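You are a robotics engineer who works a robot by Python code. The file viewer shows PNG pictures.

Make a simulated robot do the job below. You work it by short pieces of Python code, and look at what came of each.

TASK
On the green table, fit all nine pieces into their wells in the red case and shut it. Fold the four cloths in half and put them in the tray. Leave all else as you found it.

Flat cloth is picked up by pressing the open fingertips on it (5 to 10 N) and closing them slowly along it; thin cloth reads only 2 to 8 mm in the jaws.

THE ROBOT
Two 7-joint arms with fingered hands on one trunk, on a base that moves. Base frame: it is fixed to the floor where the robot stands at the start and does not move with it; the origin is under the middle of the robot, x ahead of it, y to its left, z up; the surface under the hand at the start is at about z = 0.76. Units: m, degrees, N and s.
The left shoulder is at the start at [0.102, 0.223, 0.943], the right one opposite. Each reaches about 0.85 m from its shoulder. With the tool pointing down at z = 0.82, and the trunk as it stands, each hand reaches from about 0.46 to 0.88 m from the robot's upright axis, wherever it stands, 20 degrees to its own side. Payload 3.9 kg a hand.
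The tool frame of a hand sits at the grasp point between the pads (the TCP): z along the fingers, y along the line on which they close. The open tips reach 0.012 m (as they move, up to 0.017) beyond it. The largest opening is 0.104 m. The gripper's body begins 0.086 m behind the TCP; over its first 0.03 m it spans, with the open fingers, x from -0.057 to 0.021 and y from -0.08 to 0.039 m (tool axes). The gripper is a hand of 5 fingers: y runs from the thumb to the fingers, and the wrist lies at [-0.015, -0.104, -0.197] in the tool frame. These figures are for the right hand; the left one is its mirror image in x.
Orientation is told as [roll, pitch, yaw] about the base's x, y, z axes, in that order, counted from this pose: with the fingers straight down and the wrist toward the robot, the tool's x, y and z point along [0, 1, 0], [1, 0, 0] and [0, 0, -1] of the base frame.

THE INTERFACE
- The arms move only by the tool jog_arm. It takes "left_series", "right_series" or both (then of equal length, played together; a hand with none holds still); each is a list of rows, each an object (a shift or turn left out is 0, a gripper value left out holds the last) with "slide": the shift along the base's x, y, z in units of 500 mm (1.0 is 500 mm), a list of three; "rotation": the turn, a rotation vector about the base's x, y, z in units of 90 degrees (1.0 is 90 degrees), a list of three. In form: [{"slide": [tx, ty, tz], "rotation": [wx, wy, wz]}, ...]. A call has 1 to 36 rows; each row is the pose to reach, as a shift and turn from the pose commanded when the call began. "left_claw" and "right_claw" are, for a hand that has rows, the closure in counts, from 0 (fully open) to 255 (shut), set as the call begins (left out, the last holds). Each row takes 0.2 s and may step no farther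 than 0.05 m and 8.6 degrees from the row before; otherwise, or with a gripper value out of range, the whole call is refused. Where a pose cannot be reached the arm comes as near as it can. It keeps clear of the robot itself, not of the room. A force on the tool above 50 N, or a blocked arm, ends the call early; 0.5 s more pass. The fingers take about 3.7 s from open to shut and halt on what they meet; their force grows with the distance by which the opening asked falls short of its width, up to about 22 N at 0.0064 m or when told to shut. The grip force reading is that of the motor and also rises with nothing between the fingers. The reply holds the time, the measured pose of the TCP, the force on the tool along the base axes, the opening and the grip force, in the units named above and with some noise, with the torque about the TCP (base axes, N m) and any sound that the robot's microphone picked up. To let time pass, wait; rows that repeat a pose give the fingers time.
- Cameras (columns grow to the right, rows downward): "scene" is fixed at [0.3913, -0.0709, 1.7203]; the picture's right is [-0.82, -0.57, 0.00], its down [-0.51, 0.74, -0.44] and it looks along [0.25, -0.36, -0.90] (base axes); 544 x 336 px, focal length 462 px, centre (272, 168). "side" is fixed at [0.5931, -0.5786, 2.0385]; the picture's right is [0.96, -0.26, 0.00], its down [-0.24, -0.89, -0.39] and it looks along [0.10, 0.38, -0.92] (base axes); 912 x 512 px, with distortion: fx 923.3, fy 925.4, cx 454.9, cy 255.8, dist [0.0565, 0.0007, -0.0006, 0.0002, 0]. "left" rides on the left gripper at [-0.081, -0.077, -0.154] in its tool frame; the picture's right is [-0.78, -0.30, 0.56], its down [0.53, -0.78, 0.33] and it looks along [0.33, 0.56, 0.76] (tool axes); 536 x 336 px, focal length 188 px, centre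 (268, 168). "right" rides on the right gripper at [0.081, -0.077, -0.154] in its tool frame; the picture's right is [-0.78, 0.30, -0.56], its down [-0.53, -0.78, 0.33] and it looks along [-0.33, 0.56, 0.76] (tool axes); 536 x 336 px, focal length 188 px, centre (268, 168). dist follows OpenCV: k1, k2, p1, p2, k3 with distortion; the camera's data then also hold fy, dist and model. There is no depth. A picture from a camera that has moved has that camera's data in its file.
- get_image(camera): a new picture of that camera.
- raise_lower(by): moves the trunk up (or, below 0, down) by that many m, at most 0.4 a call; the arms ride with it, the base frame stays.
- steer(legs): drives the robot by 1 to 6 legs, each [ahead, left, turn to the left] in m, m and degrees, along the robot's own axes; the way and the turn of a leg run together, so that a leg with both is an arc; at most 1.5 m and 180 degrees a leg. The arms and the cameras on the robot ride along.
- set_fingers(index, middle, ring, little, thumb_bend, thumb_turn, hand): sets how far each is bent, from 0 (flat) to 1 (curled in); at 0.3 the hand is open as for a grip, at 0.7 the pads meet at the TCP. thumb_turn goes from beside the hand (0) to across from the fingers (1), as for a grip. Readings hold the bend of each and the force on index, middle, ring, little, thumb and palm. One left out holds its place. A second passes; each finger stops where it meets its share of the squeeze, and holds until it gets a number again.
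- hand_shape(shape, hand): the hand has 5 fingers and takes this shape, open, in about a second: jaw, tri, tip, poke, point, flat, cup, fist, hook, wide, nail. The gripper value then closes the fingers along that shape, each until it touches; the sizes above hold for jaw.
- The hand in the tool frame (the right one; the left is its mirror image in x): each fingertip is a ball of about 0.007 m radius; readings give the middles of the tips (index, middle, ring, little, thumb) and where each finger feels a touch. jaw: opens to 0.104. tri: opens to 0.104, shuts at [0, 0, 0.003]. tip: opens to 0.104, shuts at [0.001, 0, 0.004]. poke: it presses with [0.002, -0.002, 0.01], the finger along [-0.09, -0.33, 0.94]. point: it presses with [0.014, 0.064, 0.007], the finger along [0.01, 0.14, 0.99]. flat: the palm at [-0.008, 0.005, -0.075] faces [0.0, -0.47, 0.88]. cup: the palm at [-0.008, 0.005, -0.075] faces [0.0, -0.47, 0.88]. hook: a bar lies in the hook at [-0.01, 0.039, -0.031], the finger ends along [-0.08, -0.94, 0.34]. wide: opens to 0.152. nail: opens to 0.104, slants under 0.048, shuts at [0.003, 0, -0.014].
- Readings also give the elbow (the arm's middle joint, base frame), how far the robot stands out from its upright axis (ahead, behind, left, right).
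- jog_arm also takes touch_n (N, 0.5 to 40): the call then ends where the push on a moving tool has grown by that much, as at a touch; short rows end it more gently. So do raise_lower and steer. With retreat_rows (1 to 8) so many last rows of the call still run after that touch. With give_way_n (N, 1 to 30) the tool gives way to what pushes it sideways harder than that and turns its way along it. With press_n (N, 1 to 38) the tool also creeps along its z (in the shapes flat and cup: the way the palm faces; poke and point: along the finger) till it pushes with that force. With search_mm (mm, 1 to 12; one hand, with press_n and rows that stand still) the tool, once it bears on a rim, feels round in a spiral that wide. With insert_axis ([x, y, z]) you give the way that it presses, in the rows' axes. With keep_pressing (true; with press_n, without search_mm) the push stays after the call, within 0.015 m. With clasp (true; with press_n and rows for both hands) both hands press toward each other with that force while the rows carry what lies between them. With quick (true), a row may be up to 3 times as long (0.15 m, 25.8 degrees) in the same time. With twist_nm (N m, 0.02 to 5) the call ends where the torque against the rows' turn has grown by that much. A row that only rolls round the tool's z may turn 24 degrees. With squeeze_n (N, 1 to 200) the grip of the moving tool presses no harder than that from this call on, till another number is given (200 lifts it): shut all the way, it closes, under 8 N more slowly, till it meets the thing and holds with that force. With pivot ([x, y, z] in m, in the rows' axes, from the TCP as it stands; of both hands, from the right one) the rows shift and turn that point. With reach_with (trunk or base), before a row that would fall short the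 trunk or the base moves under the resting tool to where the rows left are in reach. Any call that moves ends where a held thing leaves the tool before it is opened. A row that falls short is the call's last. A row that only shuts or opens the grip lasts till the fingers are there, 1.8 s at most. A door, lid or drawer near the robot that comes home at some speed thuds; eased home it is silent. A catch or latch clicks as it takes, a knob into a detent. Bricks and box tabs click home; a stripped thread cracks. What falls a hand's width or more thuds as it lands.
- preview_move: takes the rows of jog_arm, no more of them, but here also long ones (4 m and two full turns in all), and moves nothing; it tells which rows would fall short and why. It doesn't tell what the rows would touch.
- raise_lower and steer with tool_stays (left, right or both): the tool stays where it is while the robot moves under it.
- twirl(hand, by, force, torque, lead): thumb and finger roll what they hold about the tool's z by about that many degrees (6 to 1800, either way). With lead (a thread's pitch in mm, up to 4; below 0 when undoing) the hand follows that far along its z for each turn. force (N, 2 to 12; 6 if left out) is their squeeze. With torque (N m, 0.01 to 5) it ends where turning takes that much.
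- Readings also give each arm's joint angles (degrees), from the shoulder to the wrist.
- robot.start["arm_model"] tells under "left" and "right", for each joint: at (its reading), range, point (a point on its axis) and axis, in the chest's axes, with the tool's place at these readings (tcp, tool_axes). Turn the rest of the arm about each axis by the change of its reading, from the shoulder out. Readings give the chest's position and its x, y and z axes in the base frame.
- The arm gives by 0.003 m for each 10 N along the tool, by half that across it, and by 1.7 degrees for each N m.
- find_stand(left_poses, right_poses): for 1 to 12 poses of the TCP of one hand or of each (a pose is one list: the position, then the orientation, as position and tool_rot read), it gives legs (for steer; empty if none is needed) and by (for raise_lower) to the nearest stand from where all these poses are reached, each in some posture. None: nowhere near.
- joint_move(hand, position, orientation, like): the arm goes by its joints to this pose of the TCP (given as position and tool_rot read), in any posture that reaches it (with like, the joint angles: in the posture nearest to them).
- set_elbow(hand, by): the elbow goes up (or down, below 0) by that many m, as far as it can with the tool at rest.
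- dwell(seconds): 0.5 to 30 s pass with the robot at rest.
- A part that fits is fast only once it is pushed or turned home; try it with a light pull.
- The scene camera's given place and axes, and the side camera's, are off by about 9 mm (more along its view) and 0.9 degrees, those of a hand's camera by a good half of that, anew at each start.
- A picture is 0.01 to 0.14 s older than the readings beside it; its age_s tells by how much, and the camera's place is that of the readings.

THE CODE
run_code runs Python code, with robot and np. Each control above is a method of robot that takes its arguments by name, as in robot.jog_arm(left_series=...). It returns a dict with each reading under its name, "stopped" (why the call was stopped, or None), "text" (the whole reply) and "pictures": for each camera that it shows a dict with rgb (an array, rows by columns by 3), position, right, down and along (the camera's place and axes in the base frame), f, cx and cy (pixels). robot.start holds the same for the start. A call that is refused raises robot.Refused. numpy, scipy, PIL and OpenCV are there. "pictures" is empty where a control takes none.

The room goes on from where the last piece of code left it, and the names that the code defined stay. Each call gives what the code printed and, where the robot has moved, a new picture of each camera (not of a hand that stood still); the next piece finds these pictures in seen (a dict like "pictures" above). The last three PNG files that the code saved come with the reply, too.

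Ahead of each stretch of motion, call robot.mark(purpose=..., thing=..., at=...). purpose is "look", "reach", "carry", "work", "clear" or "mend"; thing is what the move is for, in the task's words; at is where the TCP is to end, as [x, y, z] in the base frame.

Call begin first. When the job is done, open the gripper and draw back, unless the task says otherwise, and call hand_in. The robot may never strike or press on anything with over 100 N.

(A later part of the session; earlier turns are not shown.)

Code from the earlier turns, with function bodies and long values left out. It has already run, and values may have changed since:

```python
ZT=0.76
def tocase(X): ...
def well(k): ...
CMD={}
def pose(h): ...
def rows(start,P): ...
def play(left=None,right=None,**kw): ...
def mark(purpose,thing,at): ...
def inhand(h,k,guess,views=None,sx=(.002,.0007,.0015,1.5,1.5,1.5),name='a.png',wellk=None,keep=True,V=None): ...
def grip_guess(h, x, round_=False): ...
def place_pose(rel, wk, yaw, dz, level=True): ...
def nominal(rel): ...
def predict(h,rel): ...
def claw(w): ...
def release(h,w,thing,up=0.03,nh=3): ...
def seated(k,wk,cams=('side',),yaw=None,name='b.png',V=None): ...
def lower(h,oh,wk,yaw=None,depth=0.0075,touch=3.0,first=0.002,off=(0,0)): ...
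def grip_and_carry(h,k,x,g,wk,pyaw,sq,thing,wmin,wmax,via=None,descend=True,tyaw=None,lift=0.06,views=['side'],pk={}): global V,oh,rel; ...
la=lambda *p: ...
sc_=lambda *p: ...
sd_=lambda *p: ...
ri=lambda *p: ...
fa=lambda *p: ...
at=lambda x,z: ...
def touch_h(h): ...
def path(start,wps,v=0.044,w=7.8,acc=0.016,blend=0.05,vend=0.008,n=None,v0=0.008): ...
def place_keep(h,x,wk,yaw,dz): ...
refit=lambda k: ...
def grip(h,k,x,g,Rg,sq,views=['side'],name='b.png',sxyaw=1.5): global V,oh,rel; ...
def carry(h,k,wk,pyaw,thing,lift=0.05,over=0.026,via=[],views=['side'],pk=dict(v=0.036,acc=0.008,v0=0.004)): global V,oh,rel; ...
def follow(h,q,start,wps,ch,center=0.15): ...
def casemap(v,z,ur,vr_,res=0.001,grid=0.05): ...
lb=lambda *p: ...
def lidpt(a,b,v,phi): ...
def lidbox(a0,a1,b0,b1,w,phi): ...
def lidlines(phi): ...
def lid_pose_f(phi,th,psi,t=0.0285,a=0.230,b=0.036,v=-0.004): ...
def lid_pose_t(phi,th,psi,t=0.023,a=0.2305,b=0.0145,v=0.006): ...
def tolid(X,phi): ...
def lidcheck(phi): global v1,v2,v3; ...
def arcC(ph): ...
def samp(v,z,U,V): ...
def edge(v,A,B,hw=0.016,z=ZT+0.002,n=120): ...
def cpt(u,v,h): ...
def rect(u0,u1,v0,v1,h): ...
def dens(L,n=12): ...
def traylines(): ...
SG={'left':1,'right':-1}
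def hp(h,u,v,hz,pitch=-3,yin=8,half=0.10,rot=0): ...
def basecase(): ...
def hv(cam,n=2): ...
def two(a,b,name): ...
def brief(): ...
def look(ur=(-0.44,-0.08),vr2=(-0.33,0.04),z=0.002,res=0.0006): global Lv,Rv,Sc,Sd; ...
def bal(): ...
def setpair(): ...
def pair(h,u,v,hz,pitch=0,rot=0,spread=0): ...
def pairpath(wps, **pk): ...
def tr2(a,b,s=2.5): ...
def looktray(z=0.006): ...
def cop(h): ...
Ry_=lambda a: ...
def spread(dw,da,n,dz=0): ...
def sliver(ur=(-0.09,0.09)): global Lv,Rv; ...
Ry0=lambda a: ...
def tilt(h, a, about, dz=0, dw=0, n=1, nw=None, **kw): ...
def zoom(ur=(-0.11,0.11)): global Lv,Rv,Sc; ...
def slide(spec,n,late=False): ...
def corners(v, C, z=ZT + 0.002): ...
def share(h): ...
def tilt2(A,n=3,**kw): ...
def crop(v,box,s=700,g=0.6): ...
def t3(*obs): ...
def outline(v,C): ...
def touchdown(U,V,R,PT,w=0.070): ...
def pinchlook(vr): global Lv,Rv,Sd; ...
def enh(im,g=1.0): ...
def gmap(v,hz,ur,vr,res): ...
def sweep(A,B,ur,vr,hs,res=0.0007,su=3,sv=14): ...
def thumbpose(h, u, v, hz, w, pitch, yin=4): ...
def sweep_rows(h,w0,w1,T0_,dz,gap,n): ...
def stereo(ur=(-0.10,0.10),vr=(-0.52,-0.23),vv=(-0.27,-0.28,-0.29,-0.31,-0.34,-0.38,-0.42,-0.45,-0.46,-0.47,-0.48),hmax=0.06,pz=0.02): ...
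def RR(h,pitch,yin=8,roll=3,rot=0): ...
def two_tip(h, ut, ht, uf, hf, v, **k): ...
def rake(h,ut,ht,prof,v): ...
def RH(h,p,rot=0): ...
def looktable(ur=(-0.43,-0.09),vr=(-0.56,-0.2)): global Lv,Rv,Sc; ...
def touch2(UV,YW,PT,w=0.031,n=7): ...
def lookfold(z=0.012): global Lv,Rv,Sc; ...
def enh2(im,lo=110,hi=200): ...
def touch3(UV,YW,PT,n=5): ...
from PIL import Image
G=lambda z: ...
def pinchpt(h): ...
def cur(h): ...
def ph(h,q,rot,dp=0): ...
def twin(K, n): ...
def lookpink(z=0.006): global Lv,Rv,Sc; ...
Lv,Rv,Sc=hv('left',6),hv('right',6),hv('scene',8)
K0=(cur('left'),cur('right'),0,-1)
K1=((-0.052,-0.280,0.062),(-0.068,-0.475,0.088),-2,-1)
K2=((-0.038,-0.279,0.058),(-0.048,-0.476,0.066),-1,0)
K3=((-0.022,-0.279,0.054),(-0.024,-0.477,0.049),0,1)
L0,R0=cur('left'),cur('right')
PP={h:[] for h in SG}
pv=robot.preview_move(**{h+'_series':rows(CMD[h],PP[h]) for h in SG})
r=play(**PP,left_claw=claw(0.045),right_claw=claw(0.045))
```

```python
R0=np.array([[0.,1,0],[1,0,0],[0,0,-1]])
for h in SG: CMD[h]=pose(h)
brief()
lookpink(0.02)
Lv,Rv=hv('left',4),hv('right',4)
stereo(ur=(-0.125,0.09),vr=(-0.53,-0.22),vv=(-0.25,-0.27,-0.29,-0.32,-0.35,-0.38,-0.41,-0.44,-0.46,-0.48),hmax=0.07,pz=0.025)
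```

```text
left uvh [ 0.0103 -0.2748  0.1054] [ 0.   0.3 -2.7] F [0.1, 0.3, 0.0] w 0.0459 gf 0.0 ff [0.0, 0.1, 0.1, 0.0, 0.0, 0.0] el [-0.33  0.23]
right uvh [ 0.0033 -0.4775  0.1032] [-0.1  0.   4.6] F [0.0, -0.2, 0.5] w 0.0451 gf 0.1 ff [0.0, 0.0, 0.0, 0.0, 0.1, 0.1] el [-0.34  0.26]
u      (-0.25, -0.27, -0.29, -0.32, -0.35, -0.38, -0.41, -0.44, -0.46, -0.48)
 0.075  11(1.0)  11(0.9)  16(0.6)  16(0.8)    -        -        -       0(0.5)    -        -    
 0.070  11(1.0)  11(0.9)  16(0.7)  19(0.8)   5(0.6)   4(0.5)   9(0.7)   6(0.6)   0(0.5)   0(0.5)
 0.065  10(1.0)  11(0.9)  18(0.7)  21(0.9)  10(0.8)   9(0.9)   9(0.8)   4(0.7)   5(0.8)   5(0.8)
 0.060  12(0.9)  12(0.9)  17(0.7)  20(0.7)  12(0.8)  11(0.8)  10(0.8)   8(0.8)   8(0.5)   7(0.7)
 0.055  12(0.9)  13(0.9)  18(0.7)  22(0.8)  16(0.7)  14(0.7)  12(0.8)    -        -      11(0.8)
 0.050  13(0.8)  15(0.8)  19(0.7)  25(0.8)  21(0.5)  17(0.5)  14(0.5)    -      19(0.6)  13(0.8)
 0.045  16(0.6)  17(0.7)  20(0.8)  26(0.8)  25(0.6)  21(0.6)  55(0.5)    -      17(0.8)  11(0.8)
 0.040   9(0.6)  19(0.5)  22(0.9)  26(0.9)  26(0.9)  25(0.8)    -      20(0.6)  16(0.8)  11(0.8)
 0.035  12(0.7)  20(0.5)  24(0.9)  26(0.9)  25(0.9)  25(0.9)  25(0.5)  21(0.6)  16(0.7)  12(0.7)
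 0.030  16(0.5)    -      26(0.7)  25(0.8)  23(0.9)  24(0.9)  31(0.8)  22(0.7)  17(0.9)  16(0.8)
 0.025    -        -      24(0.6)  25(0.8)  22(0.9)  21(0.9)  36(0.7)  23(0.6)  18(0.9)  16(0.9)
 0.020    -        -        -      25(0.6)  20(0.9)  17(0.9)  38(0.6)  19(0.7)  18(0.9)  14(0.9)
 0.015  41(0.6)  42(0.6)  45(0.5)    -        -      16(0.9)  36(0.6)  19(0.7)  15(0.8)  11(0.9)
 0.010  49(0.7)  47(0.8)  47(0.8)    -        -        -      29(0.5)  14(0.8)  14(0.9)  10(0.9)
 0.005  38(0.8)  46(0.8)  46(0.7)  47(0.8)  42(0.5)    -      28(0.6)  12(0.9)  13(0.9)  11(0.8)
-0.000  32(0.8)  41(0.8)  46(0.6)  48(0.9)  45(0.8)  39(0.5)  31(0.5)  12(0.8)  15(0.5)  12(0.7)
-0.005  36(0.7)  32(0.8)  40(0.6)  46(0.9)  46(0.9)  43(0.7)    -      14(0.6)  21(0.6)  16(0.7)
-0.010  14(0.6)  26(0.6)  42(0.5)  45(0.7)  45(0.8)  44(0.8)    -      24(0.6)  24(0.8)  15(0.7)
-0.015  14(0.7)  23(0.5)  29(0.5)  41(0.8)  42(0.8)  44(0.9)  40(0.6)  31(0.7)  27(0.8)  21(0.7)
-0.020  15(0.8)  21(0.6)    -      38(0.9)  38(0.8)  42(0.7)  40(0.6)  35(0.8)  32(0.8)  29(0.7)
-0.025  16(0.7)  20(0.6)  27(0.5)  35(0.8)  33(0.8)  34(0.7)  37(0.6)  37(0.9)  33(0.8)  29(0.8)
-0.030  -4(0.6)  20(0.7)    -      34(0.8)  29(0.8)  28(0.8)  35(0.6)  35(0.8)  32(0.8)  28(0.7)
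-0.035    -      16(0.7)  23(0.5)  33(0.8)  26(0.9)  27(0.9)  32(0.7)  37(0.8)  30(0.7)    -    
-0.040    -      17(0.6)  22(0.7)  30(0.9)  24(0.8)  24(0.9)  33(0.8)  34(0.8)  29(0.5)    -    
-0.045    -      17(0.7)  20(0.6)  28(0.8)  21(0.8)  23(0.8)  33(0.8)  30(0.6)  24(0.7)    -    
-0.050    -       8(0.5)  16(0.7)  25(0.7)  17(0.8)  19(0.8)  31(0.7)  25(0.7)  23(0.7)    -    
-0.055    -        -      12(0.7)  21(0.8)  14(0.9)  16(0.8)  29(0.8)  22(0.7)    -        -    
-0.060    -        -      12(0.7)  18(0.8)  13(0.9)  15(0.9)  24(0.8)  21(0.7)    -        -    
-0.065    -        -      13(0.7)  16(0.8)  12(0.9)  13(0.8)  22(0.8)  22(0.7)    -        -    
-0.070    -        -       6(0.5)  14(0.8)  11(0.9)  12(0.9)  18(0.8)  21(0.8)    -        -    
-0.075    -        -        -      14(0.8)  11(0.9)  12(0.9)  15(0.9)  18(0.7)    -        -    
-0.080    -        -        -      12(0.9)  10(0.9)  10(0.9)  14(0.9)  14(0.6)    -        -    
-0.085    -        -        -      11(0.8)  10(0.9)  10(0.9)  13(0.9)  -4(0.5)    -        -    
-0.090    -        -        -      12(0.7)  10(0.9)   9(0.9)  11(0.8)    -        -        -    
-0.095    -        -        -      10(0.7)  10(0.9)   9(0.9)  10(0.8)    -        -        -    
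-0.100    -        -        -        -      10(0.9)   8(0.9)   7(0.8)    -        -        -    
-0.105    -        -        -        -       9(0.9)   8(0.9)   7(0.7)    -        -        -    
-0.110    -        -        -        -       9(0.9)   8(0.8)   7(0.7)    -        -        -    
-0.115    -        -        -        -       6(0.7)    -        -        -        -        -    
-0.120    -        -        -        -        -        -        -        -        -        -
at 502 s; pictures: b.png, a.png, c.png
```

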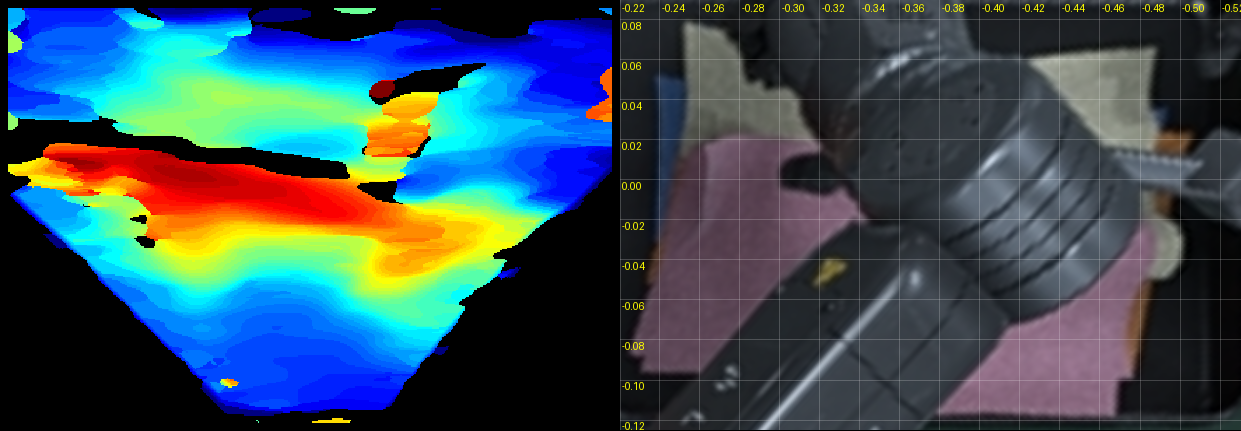

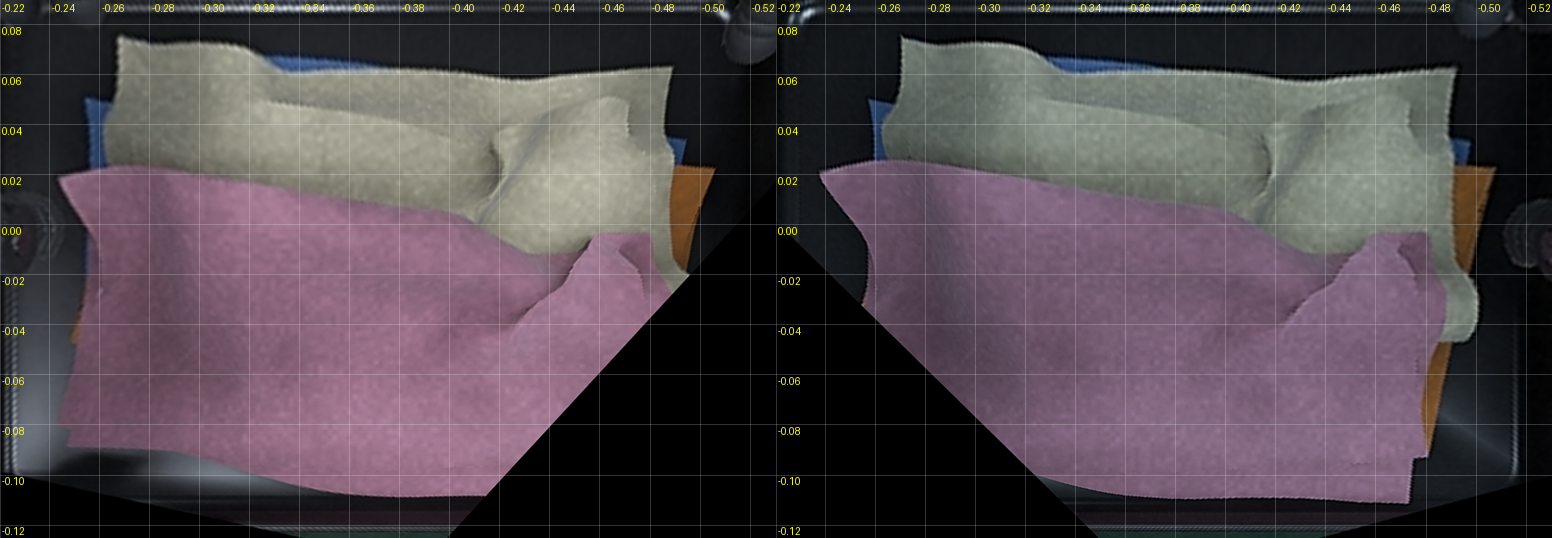

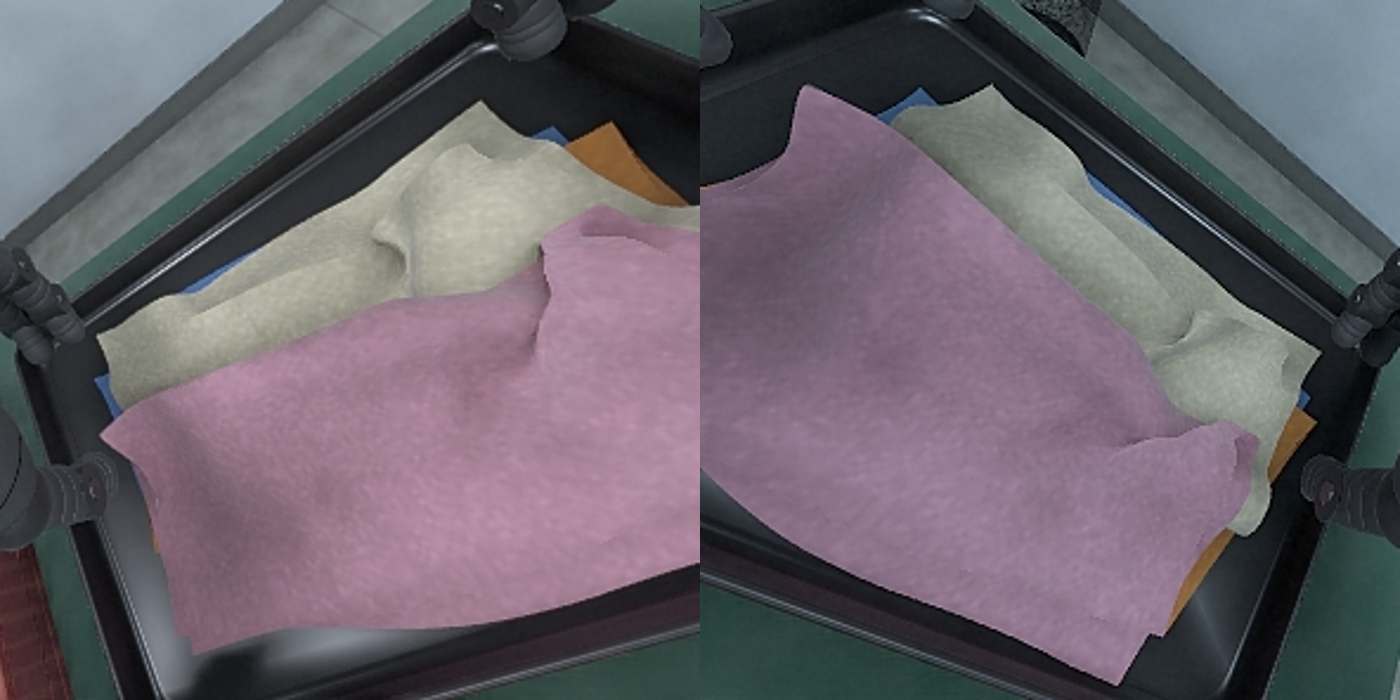

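```python
PP={}
for h,v in (('left',-0.24),('right',-0.51)):
    p0=tocase(CMD[h][0])
    PP[h]=path(CMD[h],[(cpt(p0[0]-0.05,p0[1]+0.25*(v-p0[1]),0.18),CMD[h][1],0.06),(cpt(-0.27,v,0.21),CMD[h][1])],v=0.034,acc=0.009,v0=0.005,vend=0.005,n=13)
pv=robot.preview_move(**{h+'_series':rows(CMD[h],PP[h]) for h in SG}); print(pv['text'][:200])
assert 'every row' in pv['text']
mark('clear','pink cloth',PP['right'][-1][0])
r=play(**PP,left_claw=0,right_claw=0); print(r['stopped']); brief()
Lv,Rv,Sc,Sd=hv('left',4),hv('right',4),hv('scene',8),hv('side',4)
two(casemap(Sc,ZT+0.012,(-0.14,0.12),(-0.55,-0.2),0.0005,0.02),crop(Sc,(270,50,460,230),550,0.8),'a.png')
two(crop(Lv,(200,0,456,200),720,0.8),crop(Rv,(60,0,316,200),720,0.8),'b.png')
S0s=robot.start['pictures']
W=Image.new('RGB',(1456,1024))
W.paste(Image.fromarray(S0s['side']['rgb']),(0,0)); W.paste(Image.fromarray(S0s['scene']['rgb']),(912,0))
W.paste(Image.fromarray(Sd['p']['rgb']),(0,512)); W.paste(Image.fromarray(Sc['p']['rgb']),(912,512)); W.save('c.png')
```

```text
every row is in reach
left fingertips at the last pose, as now bent (base frame): [[0.34, -0.419, 0.967], [0.348, -0.403, 0.967], [0.32, -0.374, 1.028], [0.323, -0.364, 1.034], [0.288, -0.388, 0.969]]
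TEXT: ["left joints allow a turn about the tool's z of: [170.0, -140.0]", "right joints allow a turn about the tool's z of: [140.0, -50.0]"]
None
left uvh [-0.2695 -0.2397  0.2101] [ 0.   0.3 -2.7] F [0.1, -0.1, -0.3] w 0.104 gf 0.1 ff [0.0, 0.1, 0.0, 0.1, 0.0, 0.0] el [-0.42  0.28]
right uvh [-0.2695 -0.5095  0.2102] [0.  0.  4.6] F [0.1, 0.2, 0.6] w 0.101 gf 0.1 ff [0.0, 0.1, 0.1, 0.0, 0.1, 0.1] el [-0.46  0.34]
at 505 s; pictures: scene, right, left, side, a.png, b.png, c.png
```

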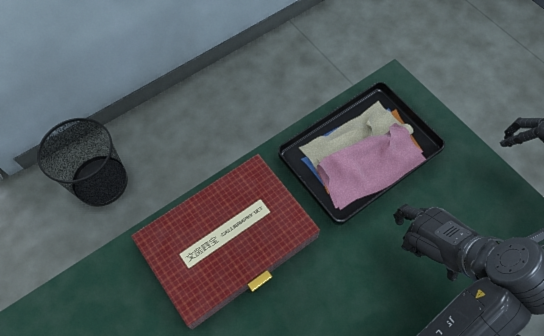

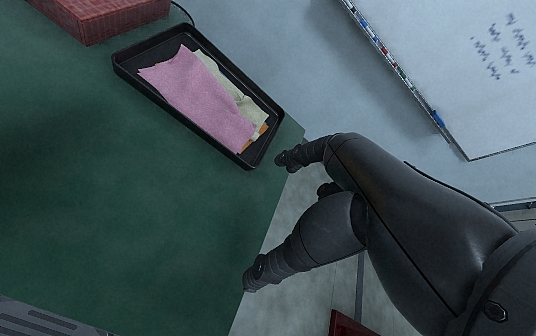

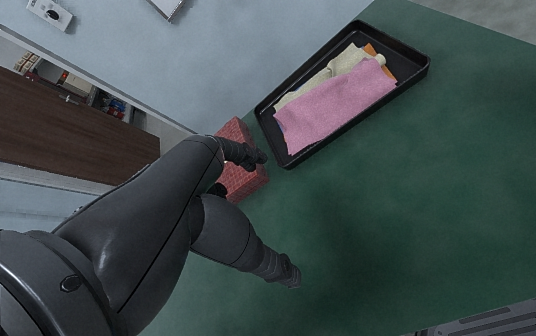

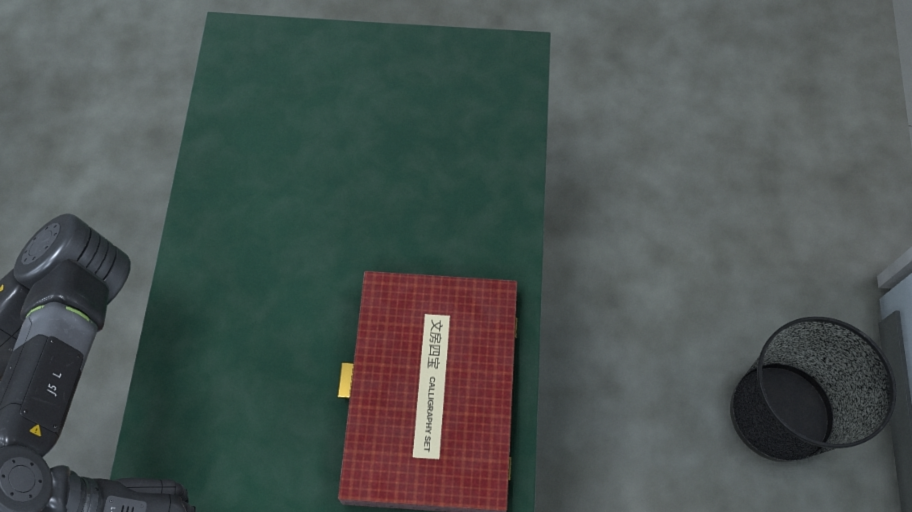

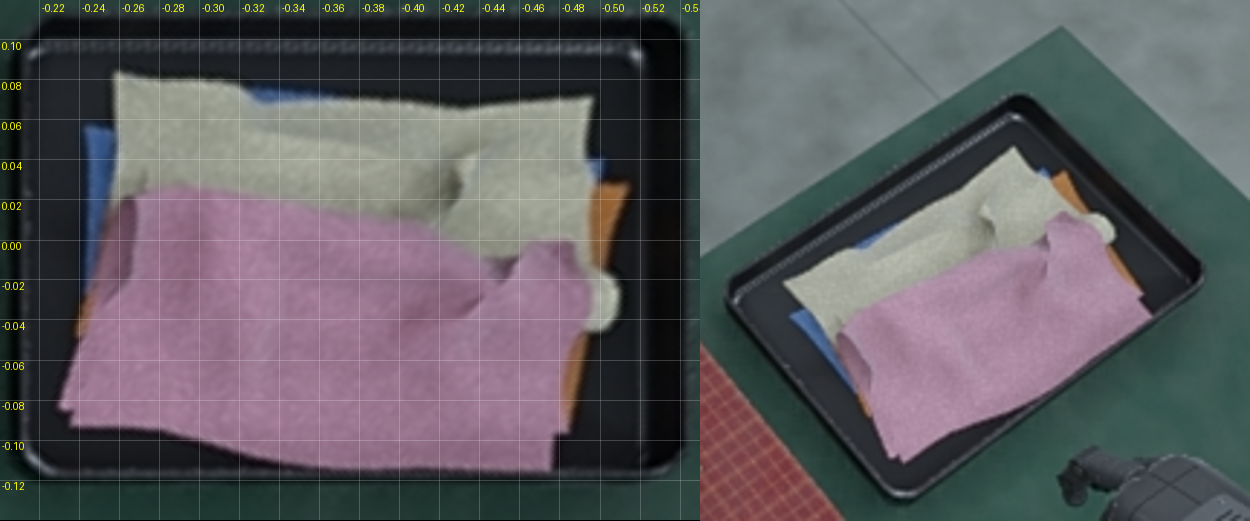

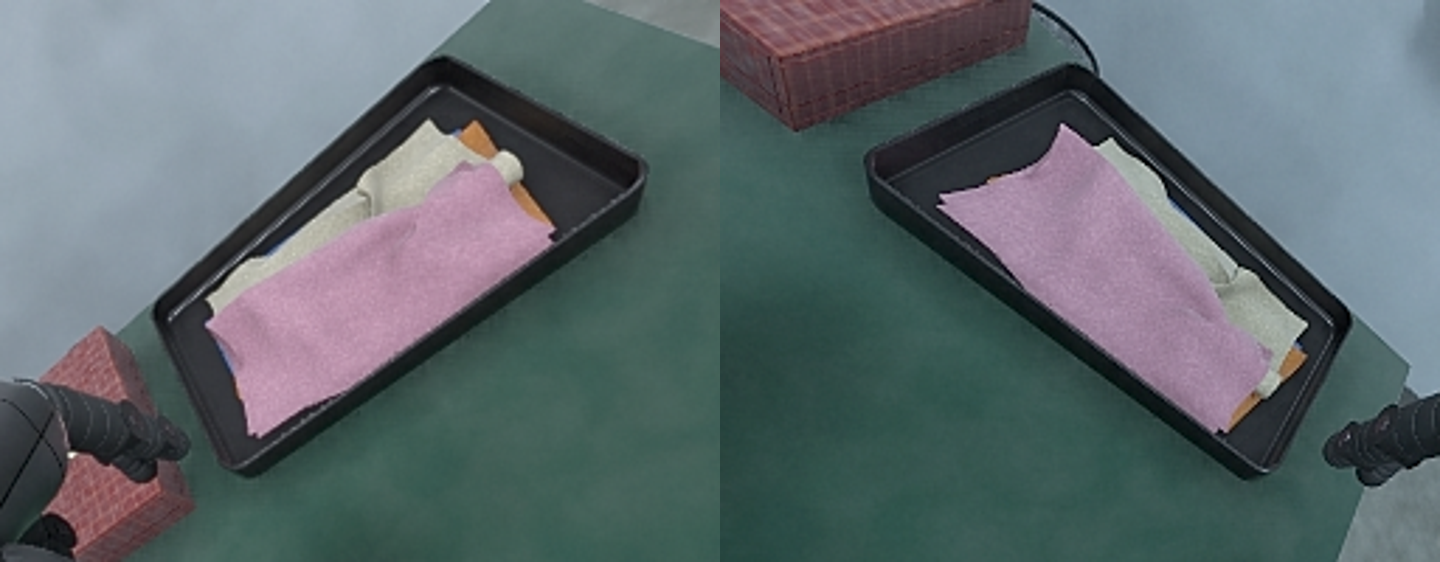

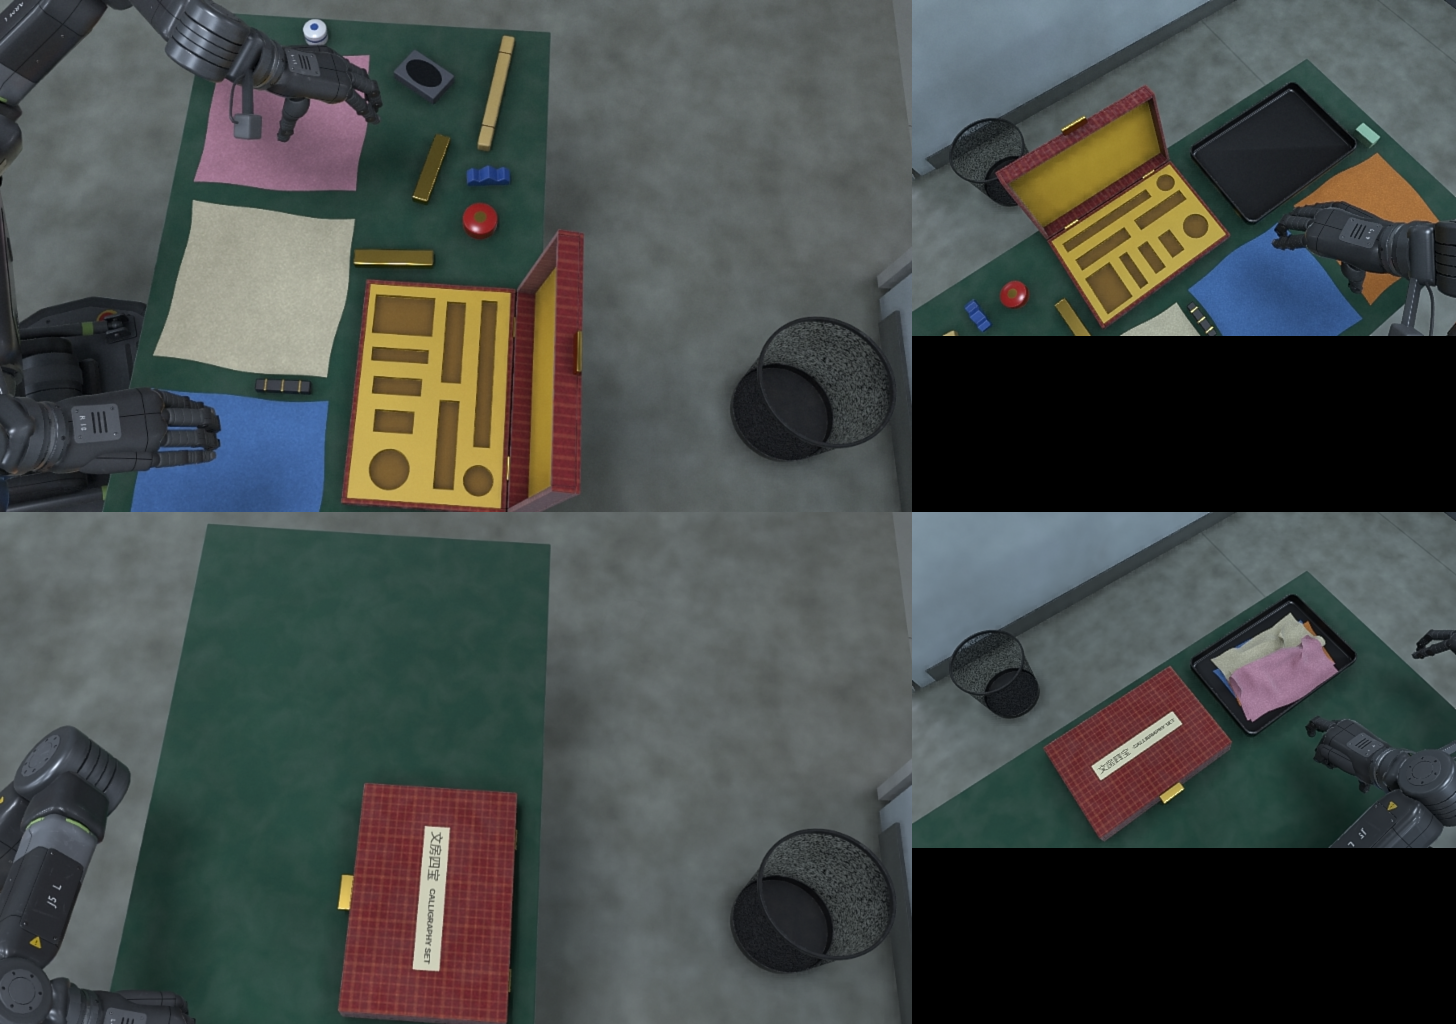

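Request:
hand_in()

```text
Handed in.
```

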